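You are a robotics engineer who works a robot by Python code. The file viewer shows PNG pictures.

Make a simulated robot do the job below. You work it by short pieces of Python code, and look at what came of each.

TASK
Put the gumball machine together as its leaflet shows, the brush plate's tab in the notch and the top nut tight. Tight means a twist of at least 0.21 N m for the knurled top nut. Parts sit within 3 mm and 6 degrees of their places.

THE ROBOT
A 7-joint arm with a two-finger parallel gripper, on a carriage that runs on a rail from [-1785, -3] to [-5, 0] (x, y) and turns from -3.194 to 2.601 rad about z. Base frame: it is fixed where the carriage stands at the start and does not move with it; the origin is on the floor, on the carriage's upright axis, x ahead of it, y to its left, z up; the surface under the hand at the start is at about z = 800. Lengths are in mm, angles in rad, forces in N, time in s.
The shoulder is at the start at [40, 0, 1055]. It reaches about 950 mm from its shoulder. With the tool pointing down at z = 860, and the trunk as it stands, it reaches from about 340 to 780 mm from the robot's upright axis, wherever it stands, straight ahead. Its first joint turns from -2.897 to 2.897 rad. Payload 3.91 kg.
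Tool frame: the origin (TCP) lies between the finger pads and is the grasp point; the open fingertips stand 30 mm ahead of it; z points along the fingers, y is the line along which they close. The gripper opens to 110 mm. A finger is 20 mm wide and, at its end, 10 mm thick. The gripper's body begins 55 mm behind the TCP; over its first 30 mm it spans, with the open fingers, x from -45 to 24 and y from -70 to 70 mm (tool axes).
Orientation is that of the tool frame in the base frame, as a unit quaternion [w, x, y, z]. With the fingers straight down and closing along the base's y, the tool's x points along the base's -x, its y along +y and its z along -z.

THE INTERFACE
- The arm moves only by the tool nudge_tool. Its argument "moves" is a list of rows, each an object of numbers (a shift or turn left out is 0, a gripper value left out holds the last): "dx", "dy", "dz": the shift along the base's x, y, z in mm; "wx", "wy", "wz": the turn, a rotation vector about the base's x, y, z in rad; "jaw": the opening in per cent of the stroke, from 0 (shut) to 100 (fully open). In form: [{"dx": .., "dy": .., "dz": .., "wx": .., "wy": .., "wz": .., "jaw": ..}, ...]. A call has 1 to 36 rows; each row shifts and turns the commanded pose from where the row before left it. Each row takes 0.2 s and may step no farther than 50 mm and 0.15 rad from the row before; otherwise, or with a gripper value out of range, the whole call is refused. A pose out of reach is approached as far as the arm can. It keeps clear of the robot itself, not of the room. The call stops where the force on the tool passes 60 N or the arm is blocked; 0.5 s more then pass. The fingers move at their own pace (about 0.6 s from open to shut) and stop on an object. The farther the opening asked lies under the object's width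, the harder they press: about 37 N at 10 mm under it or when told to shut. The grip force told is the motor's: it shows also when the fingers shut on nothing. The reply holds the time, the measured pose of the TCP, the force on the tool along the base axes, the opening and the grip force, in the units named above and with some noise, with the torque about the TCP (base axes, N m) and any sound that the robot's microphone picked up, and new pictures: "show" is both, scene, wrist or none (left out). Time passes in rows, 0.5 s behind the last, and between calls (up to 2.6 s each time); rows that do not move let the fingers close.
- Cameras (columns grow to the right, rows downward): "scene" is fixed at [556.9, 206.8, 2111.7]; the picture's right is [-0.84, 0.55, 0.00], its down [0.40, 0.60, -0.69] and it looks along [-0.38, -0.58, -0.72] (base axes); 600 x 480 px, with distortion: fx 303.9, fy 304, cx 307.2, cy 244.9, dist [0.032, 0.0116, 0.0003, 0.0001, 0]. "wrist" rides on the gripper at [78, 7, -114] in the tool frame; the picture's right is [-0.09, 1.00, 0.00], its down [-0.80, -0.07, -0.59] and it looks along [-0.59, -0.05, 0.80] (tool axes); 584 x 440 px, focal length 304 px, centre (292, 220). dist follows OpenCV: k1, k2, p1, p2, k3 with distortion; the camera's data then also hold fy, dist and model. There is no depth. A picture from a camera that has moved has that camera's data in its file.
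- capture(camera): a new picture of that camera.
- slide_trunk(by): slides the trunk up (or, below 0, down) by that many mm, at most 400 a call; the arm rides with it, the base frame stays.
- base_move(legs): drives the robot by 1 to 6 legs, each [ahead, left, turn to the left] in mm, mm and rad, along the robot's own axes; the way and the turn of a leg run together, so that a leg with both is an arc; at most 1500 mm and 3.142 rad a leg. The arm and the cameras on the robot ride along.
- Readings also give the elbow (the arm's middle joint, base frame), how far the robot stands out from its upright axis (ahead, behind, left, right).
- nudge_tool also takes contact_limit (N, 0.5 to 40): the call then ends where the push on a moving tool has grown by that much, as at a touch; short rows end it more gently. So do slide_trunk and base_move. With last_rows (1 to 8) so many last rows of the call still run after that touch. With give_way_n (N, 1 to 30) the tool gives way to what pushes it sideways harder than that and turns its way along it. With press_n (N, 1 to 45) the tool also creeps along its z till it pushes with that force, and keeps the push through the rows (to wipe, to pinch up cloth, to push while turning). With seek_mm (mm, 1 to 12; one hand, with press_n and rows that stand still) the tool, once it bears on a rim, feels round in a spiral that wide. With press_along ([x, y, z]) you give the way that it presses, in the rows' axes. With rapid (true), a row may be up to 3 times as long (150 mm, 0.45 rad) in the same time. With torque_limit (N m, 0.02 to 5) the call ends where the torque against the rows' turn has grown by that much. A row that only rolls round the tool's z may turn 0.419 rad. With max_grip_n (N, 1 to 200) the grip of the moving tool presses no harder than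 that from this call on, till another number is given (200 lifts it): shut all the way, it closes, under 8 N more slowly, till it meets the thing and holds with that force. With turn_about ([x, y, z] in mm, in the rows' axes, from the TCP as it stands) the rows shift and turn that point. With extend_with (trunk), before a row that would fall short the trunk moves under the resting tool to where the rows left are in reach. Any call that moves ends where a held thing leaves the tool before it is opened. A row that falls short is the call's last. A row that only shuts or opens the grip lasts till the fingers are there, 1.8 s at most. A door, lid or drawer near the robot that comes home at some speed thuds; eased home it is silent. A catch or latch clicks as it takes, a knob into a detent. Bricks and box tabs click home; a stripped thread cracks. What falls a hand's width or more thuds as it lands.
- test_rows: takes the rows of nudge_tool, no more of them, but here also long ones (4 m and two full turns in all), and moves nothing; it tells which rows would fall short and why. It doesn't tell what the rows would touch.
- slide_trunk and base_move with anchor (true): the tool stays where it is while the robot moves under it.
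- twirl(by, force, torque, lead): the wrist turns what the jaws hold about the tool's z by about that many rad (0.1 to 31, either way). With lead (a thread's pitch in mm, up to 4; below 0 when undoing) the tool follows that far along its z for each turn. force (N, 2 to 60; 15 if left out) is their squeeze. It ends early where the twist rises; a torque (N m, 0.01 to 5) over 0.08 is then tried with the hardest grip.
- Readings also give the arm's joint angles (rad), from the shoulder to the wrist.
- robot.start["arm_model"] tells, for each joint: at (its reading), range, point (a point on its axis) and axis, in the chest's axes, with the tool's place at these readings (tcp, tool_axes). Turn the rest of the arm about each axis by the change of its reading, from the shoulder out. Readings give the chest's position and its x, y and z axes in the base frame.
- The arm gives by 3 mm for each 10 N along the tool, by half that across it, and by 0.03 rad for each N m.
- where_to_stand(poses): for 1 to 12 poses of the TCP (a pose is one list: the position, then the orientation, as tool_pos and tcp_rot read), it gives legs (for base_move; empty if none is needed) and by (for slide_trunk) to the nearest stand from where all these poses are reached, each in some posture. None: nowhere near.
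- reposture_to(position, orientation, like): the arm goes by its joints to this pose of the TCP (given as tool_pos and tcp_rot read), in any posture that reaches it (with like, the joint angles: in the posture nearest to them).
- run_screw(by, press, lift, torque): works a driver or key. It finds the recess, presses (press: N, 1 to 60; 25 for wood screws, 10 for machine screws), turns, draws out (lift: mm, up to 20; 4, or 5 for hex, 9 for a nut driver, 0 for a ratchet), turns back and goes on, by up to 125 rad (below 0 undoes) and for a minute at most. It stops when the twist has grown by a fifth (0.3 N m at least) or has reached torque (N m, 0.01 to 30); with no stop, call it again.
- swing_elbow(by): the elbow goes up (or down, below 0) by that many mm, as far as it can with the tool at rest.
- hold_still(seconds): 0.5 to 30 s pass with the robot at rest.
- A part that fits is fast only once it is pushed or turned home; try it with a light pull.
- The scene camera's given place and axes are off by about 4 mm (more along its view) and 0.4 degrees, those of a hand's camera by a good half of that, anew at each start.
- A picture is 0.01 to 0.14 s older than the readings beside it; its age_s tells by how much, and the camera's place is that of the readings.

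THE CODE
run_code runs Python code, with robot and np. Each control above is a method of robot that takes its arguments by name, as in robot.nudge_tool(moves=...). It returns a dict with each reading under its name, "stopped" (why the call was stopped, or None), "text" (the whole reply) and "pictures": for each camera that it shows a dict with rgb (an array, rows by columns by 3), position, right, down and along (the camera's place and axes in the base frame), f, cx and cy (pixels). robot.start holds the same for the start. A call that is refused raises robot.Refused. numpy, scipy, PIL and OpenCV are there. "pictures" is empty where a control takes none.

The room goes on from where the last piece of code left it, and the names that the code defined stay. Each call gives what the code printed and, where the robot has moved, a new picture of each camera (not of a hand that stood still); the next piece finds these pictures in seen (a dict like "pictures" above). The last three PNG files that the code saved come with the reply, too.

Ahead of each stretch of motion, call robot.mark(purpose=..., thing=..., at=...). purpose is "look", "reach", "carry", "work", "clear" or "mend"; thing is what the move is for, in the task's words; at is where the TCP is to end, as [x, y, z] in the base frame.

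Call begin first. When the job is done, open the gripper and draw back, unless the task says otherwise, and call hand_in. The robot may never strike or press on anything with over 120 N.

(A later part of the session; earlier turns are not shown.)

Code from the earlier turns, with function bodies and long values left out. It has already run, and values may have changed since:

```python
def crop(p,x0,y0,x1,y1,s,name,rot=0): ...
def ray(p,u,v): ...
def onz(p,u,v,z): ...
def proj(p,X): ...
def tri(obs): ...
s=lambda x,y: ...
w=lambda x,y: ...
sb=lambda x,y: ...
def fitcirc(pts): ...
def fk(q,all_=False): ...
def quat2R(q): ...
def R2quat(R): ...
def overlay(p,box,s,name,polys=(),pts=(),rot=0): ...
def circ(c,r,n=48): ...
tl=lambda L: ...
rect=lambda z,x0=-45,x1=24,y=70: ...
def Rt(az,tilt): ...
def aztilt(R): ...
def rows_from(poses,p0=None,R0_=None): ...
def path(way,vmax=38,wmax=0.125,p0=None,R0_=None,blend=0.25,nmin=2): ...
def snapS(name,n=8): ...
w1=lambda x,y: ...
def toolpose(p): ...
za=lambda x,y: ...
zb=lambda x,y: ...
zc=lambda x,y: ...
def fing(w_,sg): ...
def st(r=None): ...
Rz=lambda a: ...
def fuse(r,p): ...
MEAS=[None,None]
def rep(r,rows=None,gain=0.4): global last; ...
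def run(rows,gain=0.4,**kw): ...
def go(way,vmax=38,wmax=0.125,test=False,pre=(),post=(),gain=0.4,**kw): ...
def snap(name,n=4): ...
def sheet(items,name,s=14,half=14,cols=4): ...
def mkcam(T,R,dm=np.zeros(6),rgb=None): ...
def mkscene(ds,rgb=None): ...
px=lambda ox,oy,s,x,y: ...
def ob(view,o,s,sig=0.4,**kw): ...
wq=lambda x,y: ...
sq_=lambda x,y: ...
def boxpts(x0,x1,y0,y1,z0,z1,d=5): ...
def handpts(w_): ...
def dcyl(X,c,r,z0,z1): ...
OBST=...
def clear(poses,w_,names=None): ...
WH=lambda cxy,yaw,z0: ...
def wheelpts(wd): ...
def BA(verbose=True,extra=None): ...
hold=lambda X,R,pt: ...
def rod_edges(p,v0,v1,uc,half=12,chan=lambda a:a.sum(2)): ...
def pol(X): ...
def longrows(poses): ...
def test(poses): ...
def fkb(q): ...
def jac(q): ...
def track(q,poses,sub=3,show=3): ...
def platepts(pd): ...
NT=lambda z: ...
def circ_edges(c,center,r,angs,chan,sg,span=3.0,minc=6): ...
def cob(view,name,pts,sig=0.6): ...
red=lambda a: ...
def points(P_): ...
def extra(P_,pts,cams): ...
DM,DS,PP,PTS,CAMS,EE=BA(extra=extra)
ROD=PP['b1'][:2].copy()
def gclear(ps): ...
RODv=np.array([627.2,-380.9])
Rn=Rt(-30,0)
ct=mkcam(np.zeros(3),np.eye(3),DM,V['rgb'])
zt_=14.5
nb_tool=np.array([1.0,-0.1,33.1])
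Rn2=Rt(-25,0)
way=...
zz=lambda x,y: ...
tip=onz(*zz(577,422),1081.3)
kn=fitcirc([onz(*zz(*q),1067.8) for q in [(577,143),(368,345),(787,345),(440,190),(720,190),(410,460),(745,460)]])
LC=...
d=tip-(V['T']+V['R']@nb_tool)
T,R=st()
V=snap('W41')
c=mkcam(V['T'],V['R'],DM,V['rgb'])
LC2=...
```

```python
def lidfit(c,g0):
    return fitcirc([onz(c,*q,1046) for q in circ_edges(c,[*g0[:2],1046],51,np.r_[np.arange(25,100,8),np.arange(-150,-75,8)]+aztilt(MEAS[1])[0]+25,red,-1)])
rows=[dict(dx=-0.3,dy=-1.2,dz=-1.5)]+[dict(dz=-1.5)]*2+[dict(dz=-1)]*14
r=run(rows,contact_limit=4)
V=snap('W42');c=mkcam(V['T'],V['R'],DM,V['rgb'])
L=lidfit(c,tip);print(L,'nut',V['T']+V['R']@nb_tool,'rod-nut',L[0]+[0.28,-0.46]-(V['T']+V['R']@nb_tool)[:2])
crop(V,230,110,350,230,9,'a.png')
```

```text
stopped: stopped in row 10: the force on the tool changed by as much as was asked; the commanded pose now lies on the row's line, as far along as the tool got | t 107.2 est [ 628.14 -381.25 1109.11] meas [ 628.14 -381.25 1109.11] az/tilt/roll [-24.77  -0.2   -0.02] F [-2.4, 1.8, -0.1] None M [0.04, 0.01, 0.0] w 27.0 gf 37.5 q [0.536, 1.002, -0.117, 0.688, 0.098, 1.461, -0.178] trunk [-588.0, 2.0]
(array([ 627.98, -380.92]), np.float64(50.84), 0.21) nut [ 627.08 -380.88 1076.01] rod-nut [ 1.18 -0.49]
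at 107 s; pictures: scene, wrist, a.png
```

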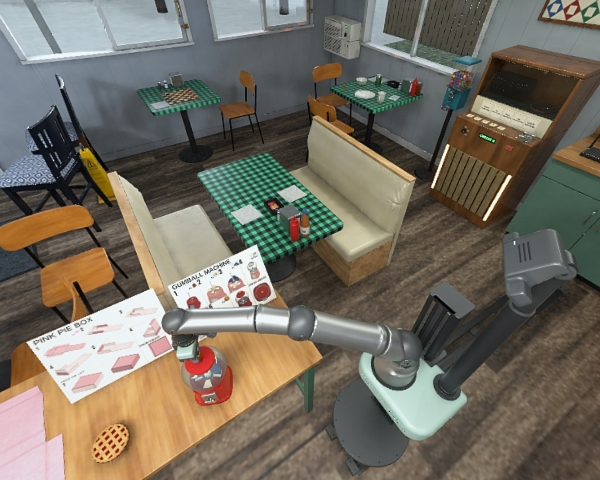

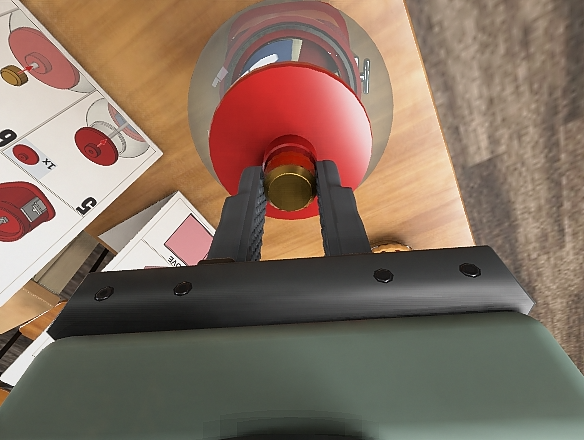

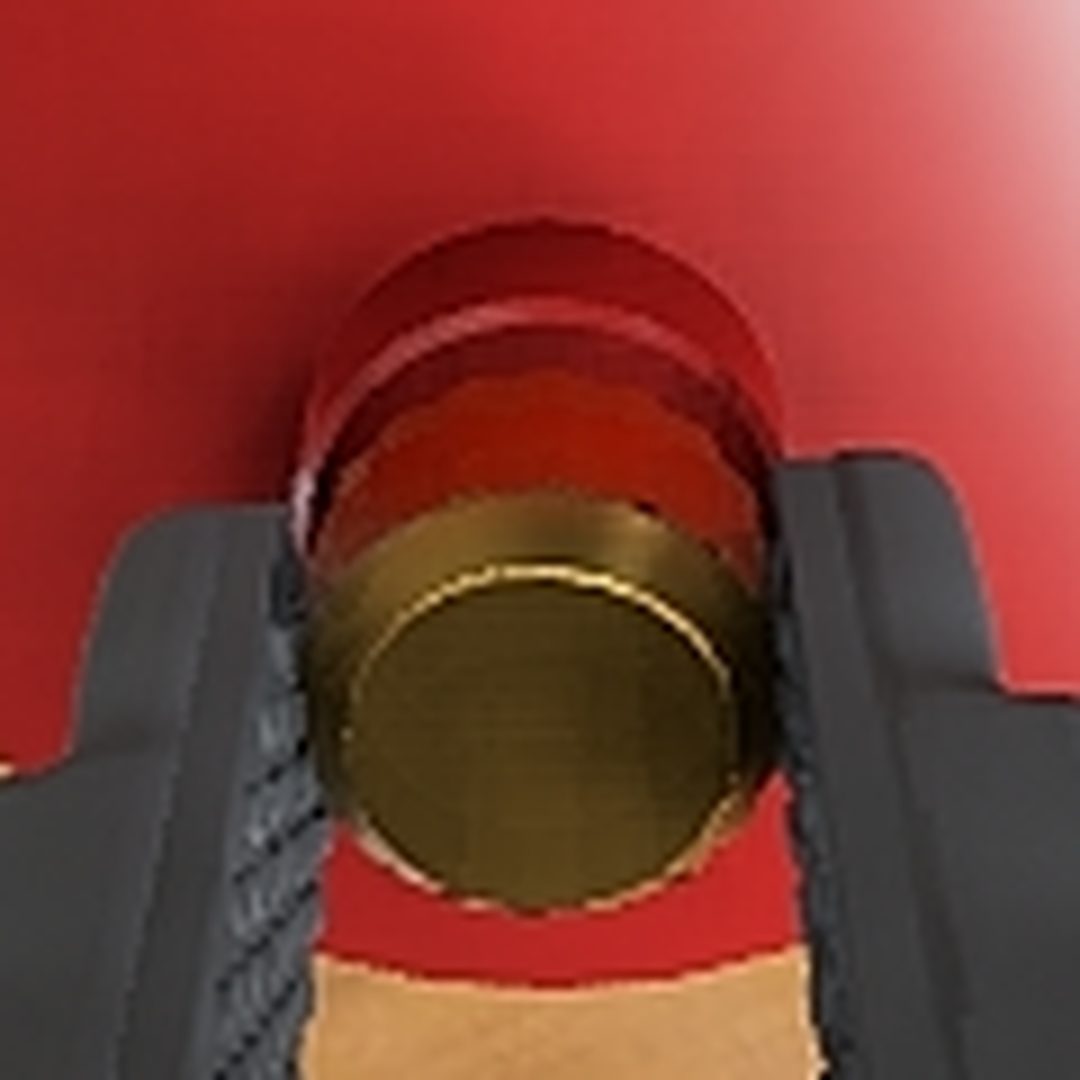

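```python
robot.mark(purpose='work',thing='top nut',at=[628,-381,1101.5])
r=robot.twirl(by=12.5,force=15,lead=1.25)
print(r['text']);rep(r)
V=snap('W43');c=mkcam(V['T'],V['R'],DM,V['rgb'])
crop(V,230,110,350,230,9,'a.png')
```

```text
t: 152.2
tool_pos: [628.1, -380.9, 1106.5]
tcp_rot: [0.007, 0.184, 0.983, 0.002]
wrist_force: [-0.4, 0.8, 0.6]
mean force: [0.29, -0.09, 0.09]
ft_torque: [0.02, -0.02, -0.04]
grip_width: 42.2
gripper_force: 0.0
joint angles: [0.565, 0.979, -0.033, 0.731, 0.038, 1.421, -0.22]
elbow: [323.6, -181.3, 1323.5]
trunk travel left (down, up): [-588.0, 2.0]
robot x, y, heading: [4.0, 1.1, -0.001]
stands out: [680.0, 1995.0, 220.0, 442.0]
chest position: [-0.1, -0.4, 1142.9]
chest axes: [[1.0, 0.0, 0.0], [0.0, 1.0, 0.0], [0.0, 0.0, 1.0]]
fingers rolled: 12.497
strokes: 6
stopped: None | t 152.2 est [ 627.82 -380.46 1106.89] meas [ 627.82 -380.46 1106.89] az/tilt/roll [-21.23   0.71   0.41] F [-0.4, 0.8, 0.6] [0.29, -0.09, 0.09] M [0.02, -0.02, -0.04] w 42.2 gf 0.0 q [0.565, 0.979, -0.033, 0.731, 0.038, 1.421, -0.22] trunk [-588.0, 2.0]
at 152 s; pictures: scene, wrist, a.png
```

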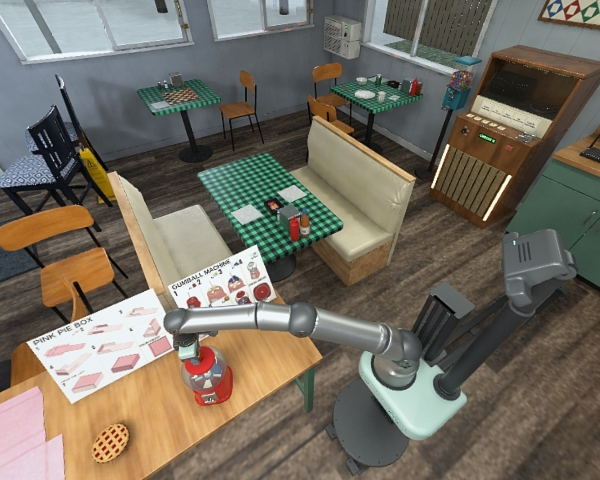

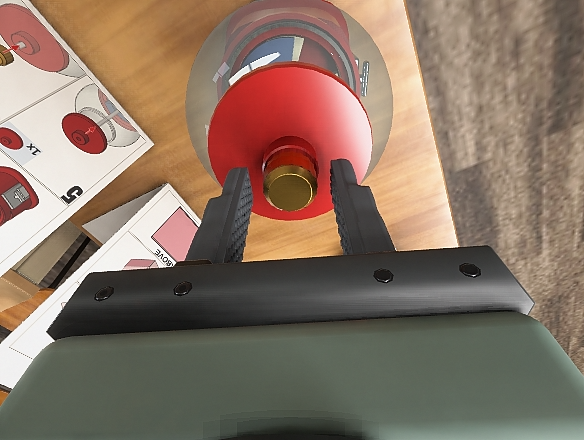

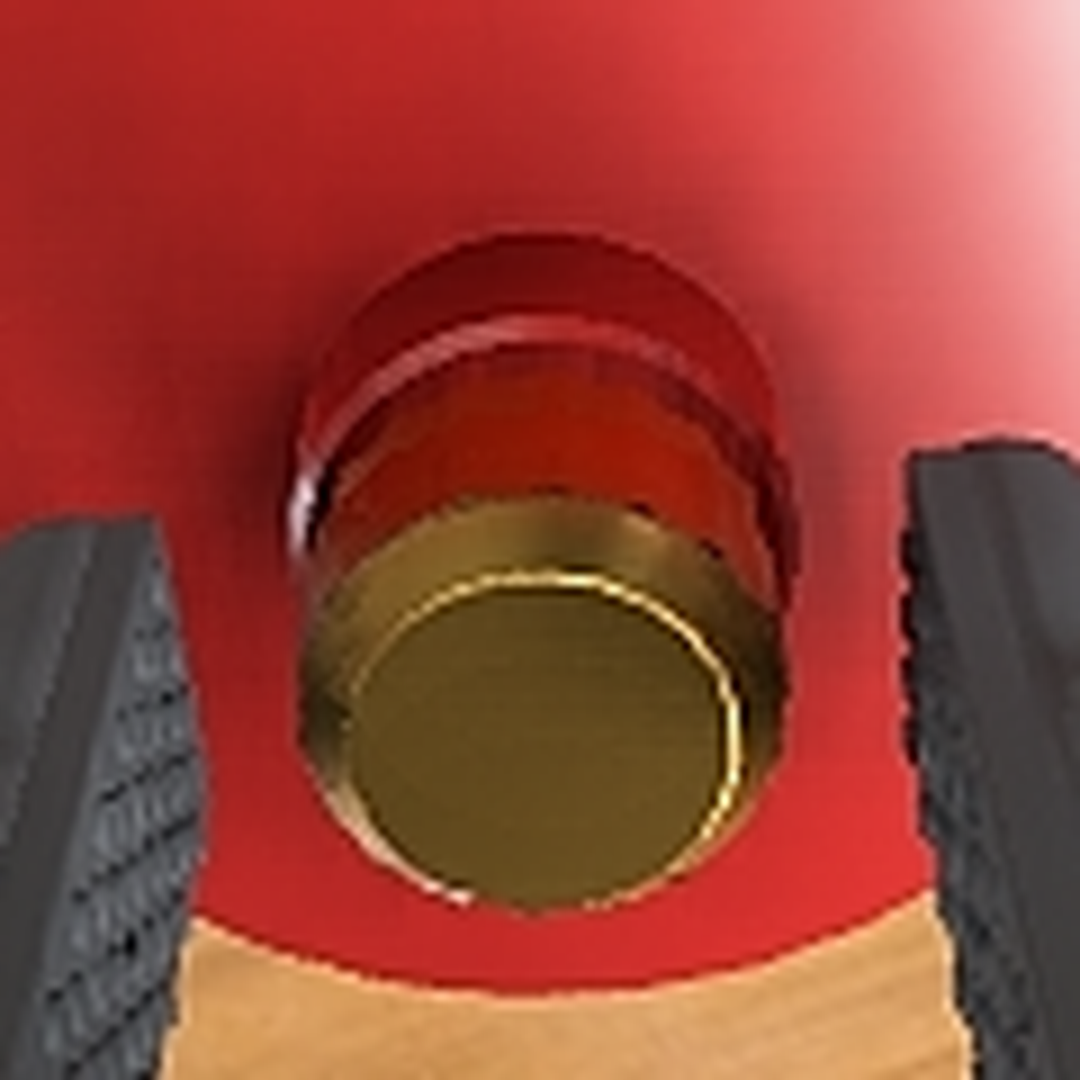

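```python
r=robot.twirl(by=31,force=15,torque=0.3,lead=1.25)
print(r['text']);rep(r)
V=snap('W44');c=mkcam(V['T'],V['R'],DM,V['rgb'])
crop(V,230,110,350,230,9,'a.png')
```

```text
t: 209.8
tool_pos: [627.0, -379.7, 1104.6]
tcp_rot: [0.002, 0.758, 0.652, 0.005]
wrist_force: [0.3, 0.4, 0.1]
mean force: [0.01, 0.03, -0.15]
ft_torque: [-0.02, -0.02, 0.01]
grip_width: 42.6
gripper_force: 0.1
joint angles: [0.492, 0.99, -0.241, 0.73, 0.213, 1.433, 1.066]
elbow: [332.0, -168.5, 1319.8]
trunk travel left (down, up): [-588.0, 2.0]
robot x, y, heading: [4.0, 1.1, -0.001]
stands out: [686.0, 1995.0, 220.0, 436.0]
chest position: [-0.1, -0.4, 1142.9]
chest axes: [[1.0, 0.0, 0.0], [0.0, 1.0, 0.0], [0.0, 0.0, 1.0]]
fingers rolled: 13.875
strokes: 7
stopped: the twist at the wrist rose to the torque asked for
stopped: the twist at the wrist rose to the torque asked for | t 209.8 est [ 627.24 -380.21 1104.77] meas [ 627.24 -380.21 1104.77] az/tilt/roll [-98.65  -0.33   0.57] F [0.3, 0.4, 0.1] [0.01, 0.03, -0.15] M [-0.02, -0.02, 0.01] w 42.6 gf 0.1 q [0.492, 0.99, -0.241, 0.73, 0.213, 1.433, 1.066] trunk [-588.0, 2.0]
at 210 s; pictures: scene, wrist, a.png
```

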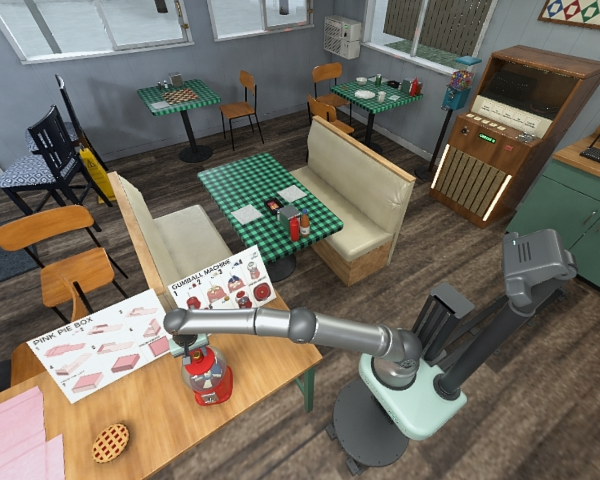

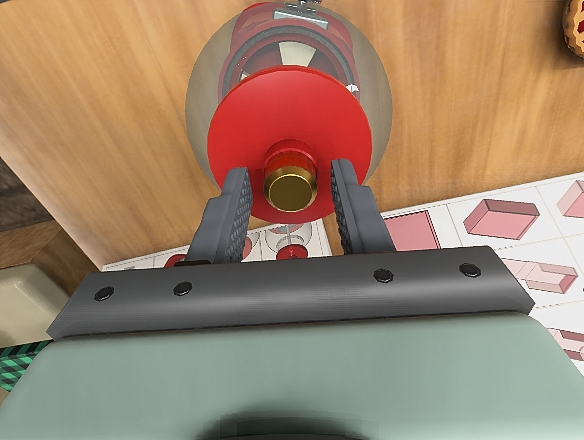

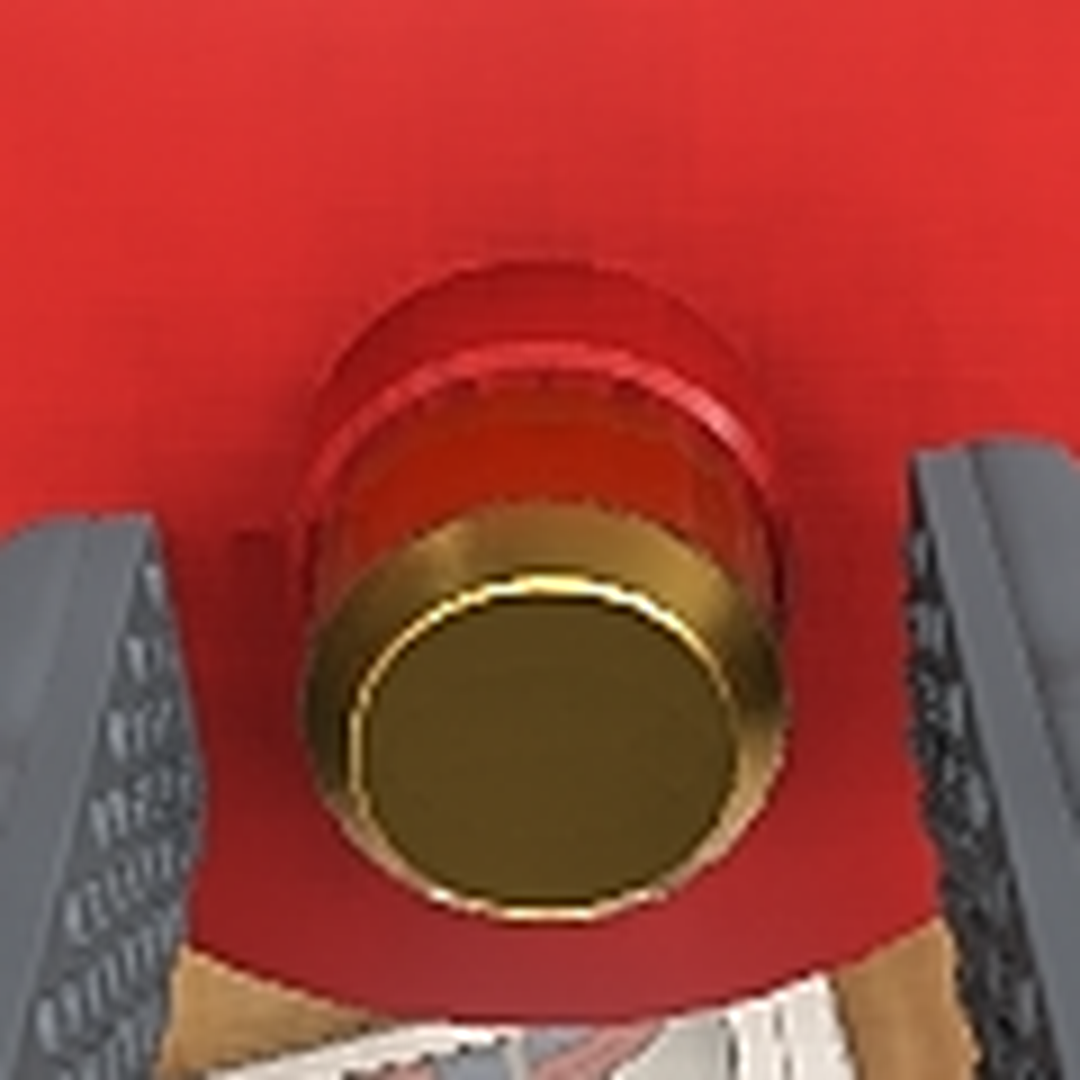

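```python
T,R=st()
b=np.array([np.cos(np.radians(81.4)),np.sin(np.radians(81.4)),0])
way=[(T+35*b+[0,0,8],Rt(-98,6),100),(T+110*b+[-25,0,0],Rt(-88,36))]
robot.mark(purpose='clear',thing='top nut',at=list(way[-1][0]))
OBST['nut']=lambda X:dcyl(X,ROD,14,1068,1089)
clear(path(way,vmax=26),44,['nut','lid','globe']);go(way,vmax=26,test=True)
go(way,vmax=26)
V=snap('W45',8);c=mkcam(V['T'],V['R'],DM,V['rgb'])
u,v=proj(c,[*RODv,1070])[0];print(u,v)
crop(V,int(u)-35,int(v)-30,int(u)+35,int(v)+35,14,'a.png',rot=180)
crop(V,int(u)-130,0,int(u)+130,262,4,'b.png',rot=180)
Sb=snapS('S3');crop(Sb,165,325,305,425,9,'c.png')
```

```text
{'nut': (7.8, 0), 'lid': (10.5, 0), 'globe': (31.8, 0)}
7 every row is in reach
meas-cmd [-0.09 -0.92 -0.42] [-0.17 -0.05 -0.18]
stopped: None | t 212.3 est [ 618.65 -271.81 1104.6 ] meas [ 618.6  -272.36 1104.35] az/tilt/roll [-88.18  36.17   0.04] F [0.2, -0.9, -0.4] None M [0.0, 0.0, 0.0] w 110.3 gf 0.1 q [-0.106, 0.735, -0.576, 1.435, -0.29, 0.855, 1.407] trunk [-588.0, 2.0]
303.812979977547 213.73911599714572
at 212 s; pictures: scene, wrist, a.png, b.png, c.png
```

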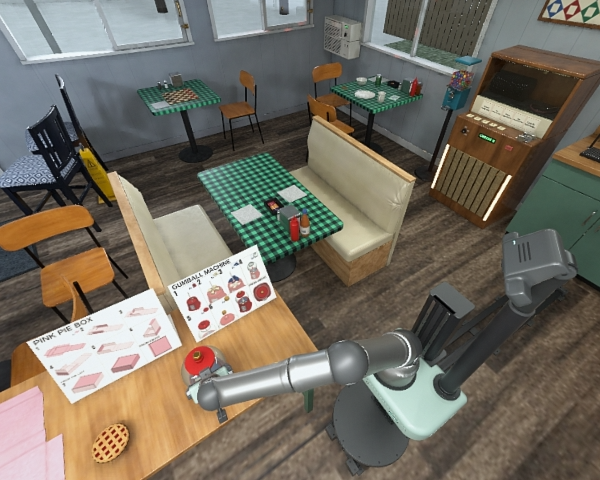

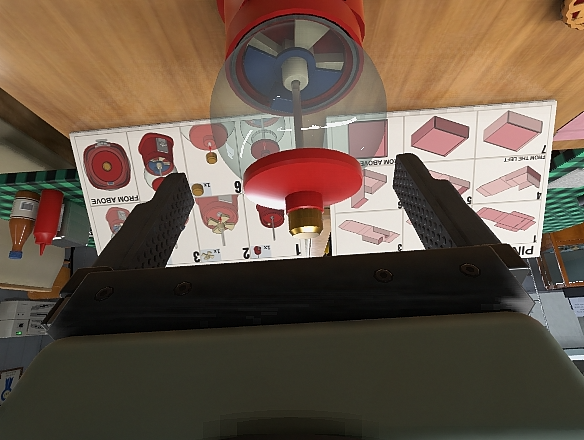

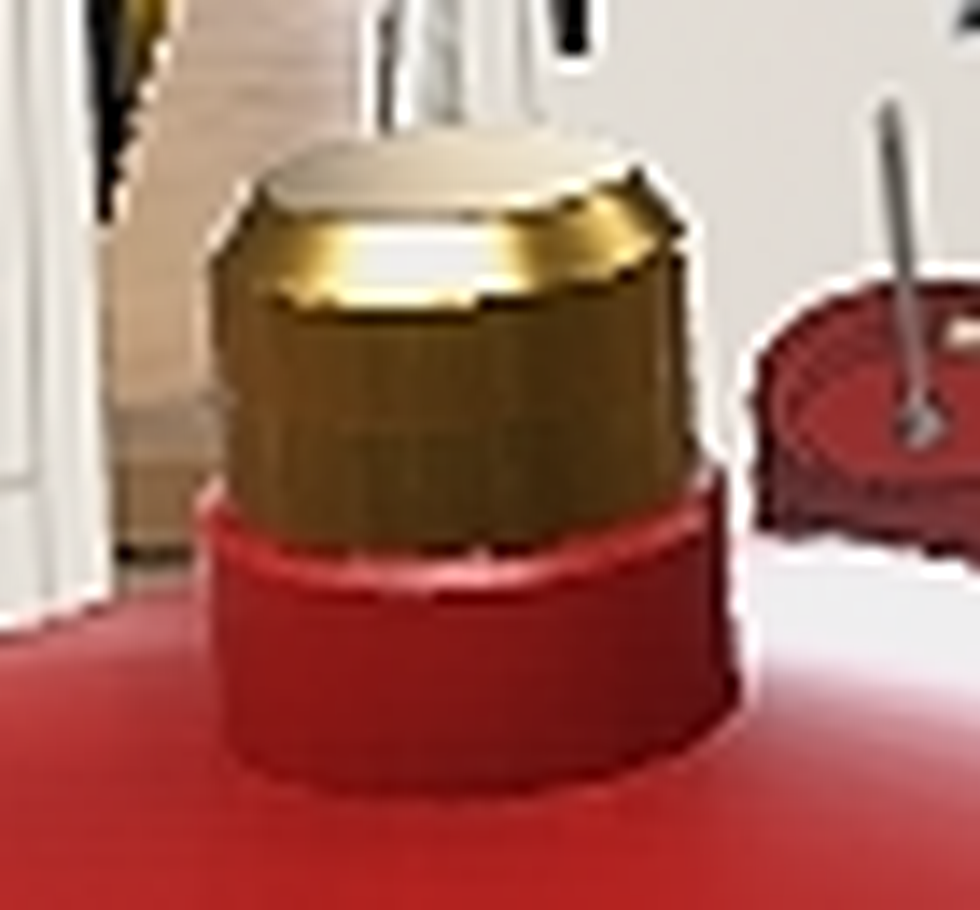

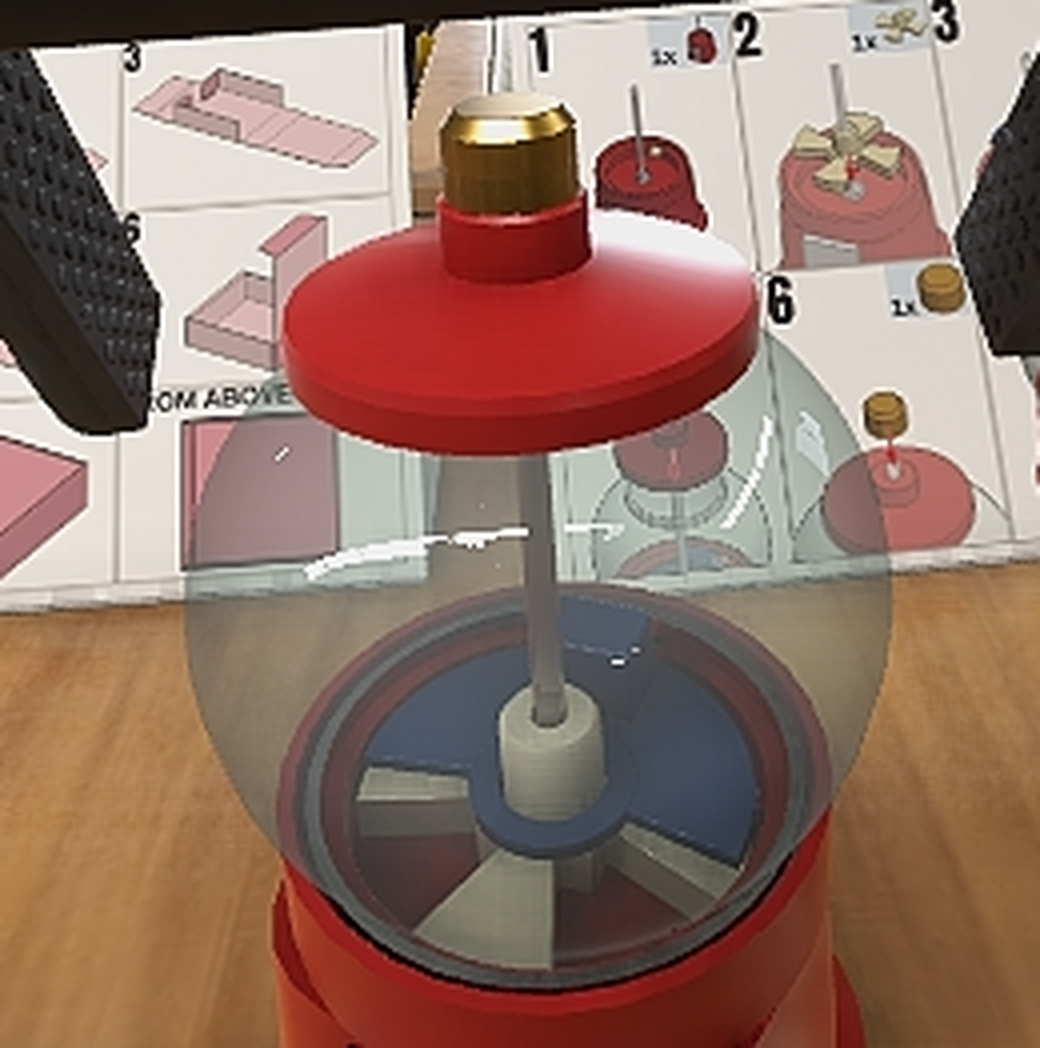

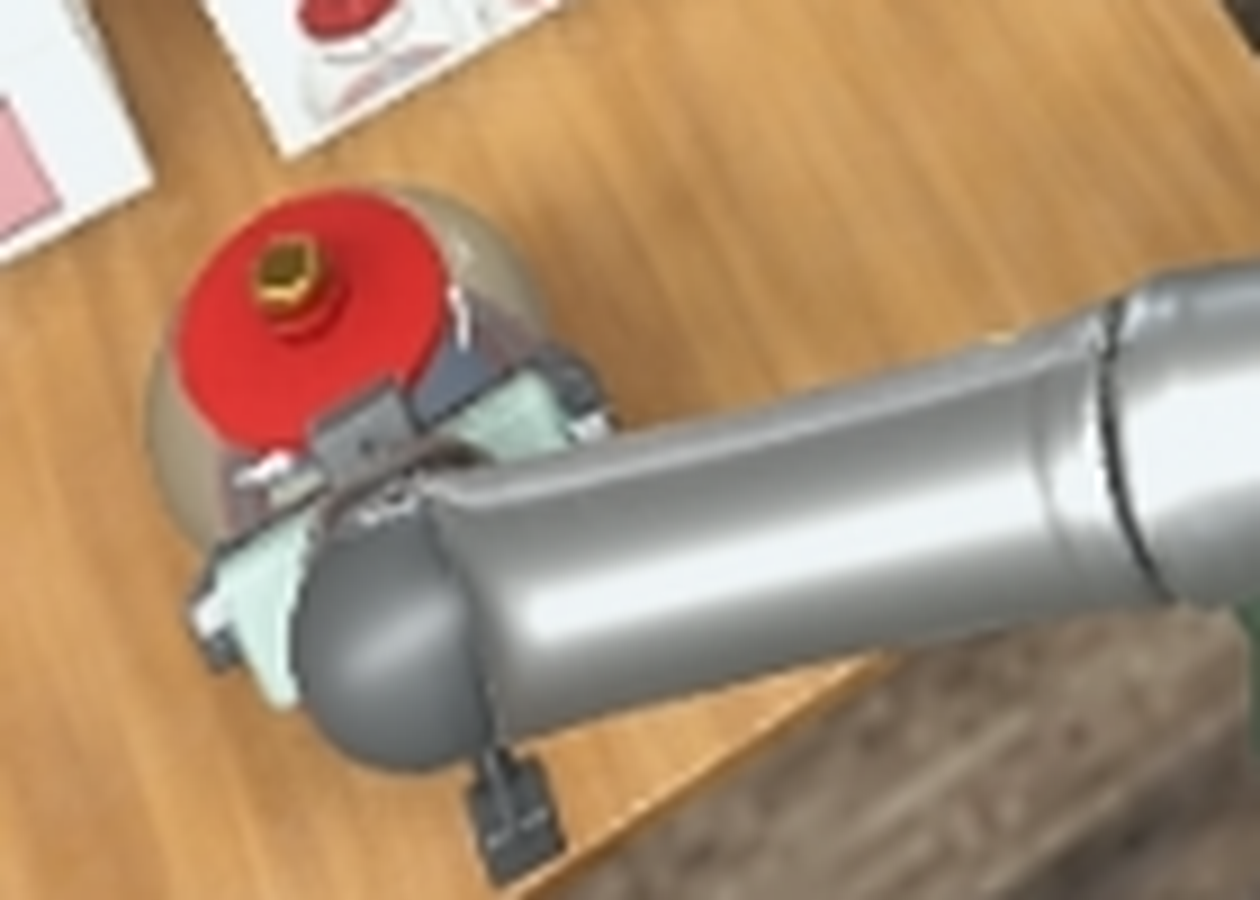

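```python
u0=int(u)-130
zz=lambda x,y:(c,*px(u0,0,4,1040-x,1048-y))
print('hub',onz(*zz(548,718),935.7),'vane edges',pol([onz(*zz(*q),911.5) for q in [(552,965),(415,933),(357,798)]]),'plate corners',pol([onz(*zz(*q),915) for q in [(368,760),(742,862)]]))
T,R=st();Tn=T+[-35,45,40]
robot.mark(purpose='clear',thing='gumball machine',at=list(Tn))
go([(Tn,R)],vmax=28)
```

```text
hub [ 628.28 -380.79  935.7 ] vane edges [[44.94 86.72]
 [47.51 46.93]
 [50.16 -5.1 ]] plate corners [[ 49.56 -15.23]
 [ 48.99 147.74]]
meas-cmd [-0.82 -1.61 -2.32] [-0.11 -0.12 -0.05]
stopped: None | t 213.5 est [ 583.33 -227.46 1143.67] meas [ 582.84 -228.43 1142.28] az/tilt/roll [-88.12  36.19   0.13] F [0.2, 0.6, -0.8] None M [0.0, 0.0, 0.01] w 110.3 gf 0.1 q [-0.244, 0.588, -0.628, 1.585, -0.346, 0.892, 1.468] trunk [-588.0, 2.0]
at 213 s; pictures: scene, wrist
```

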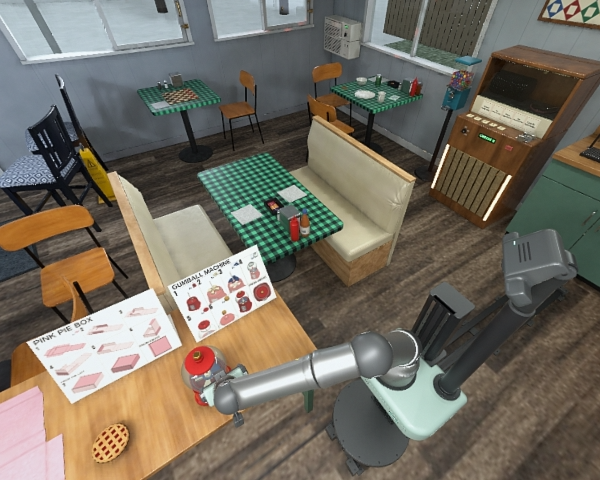

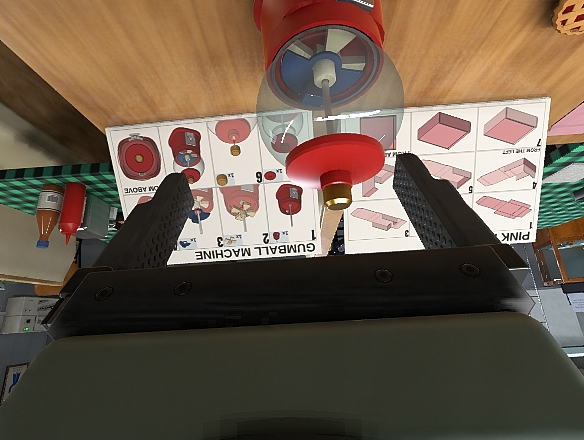

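Request:
hand_in()

```text
Handed in.
```

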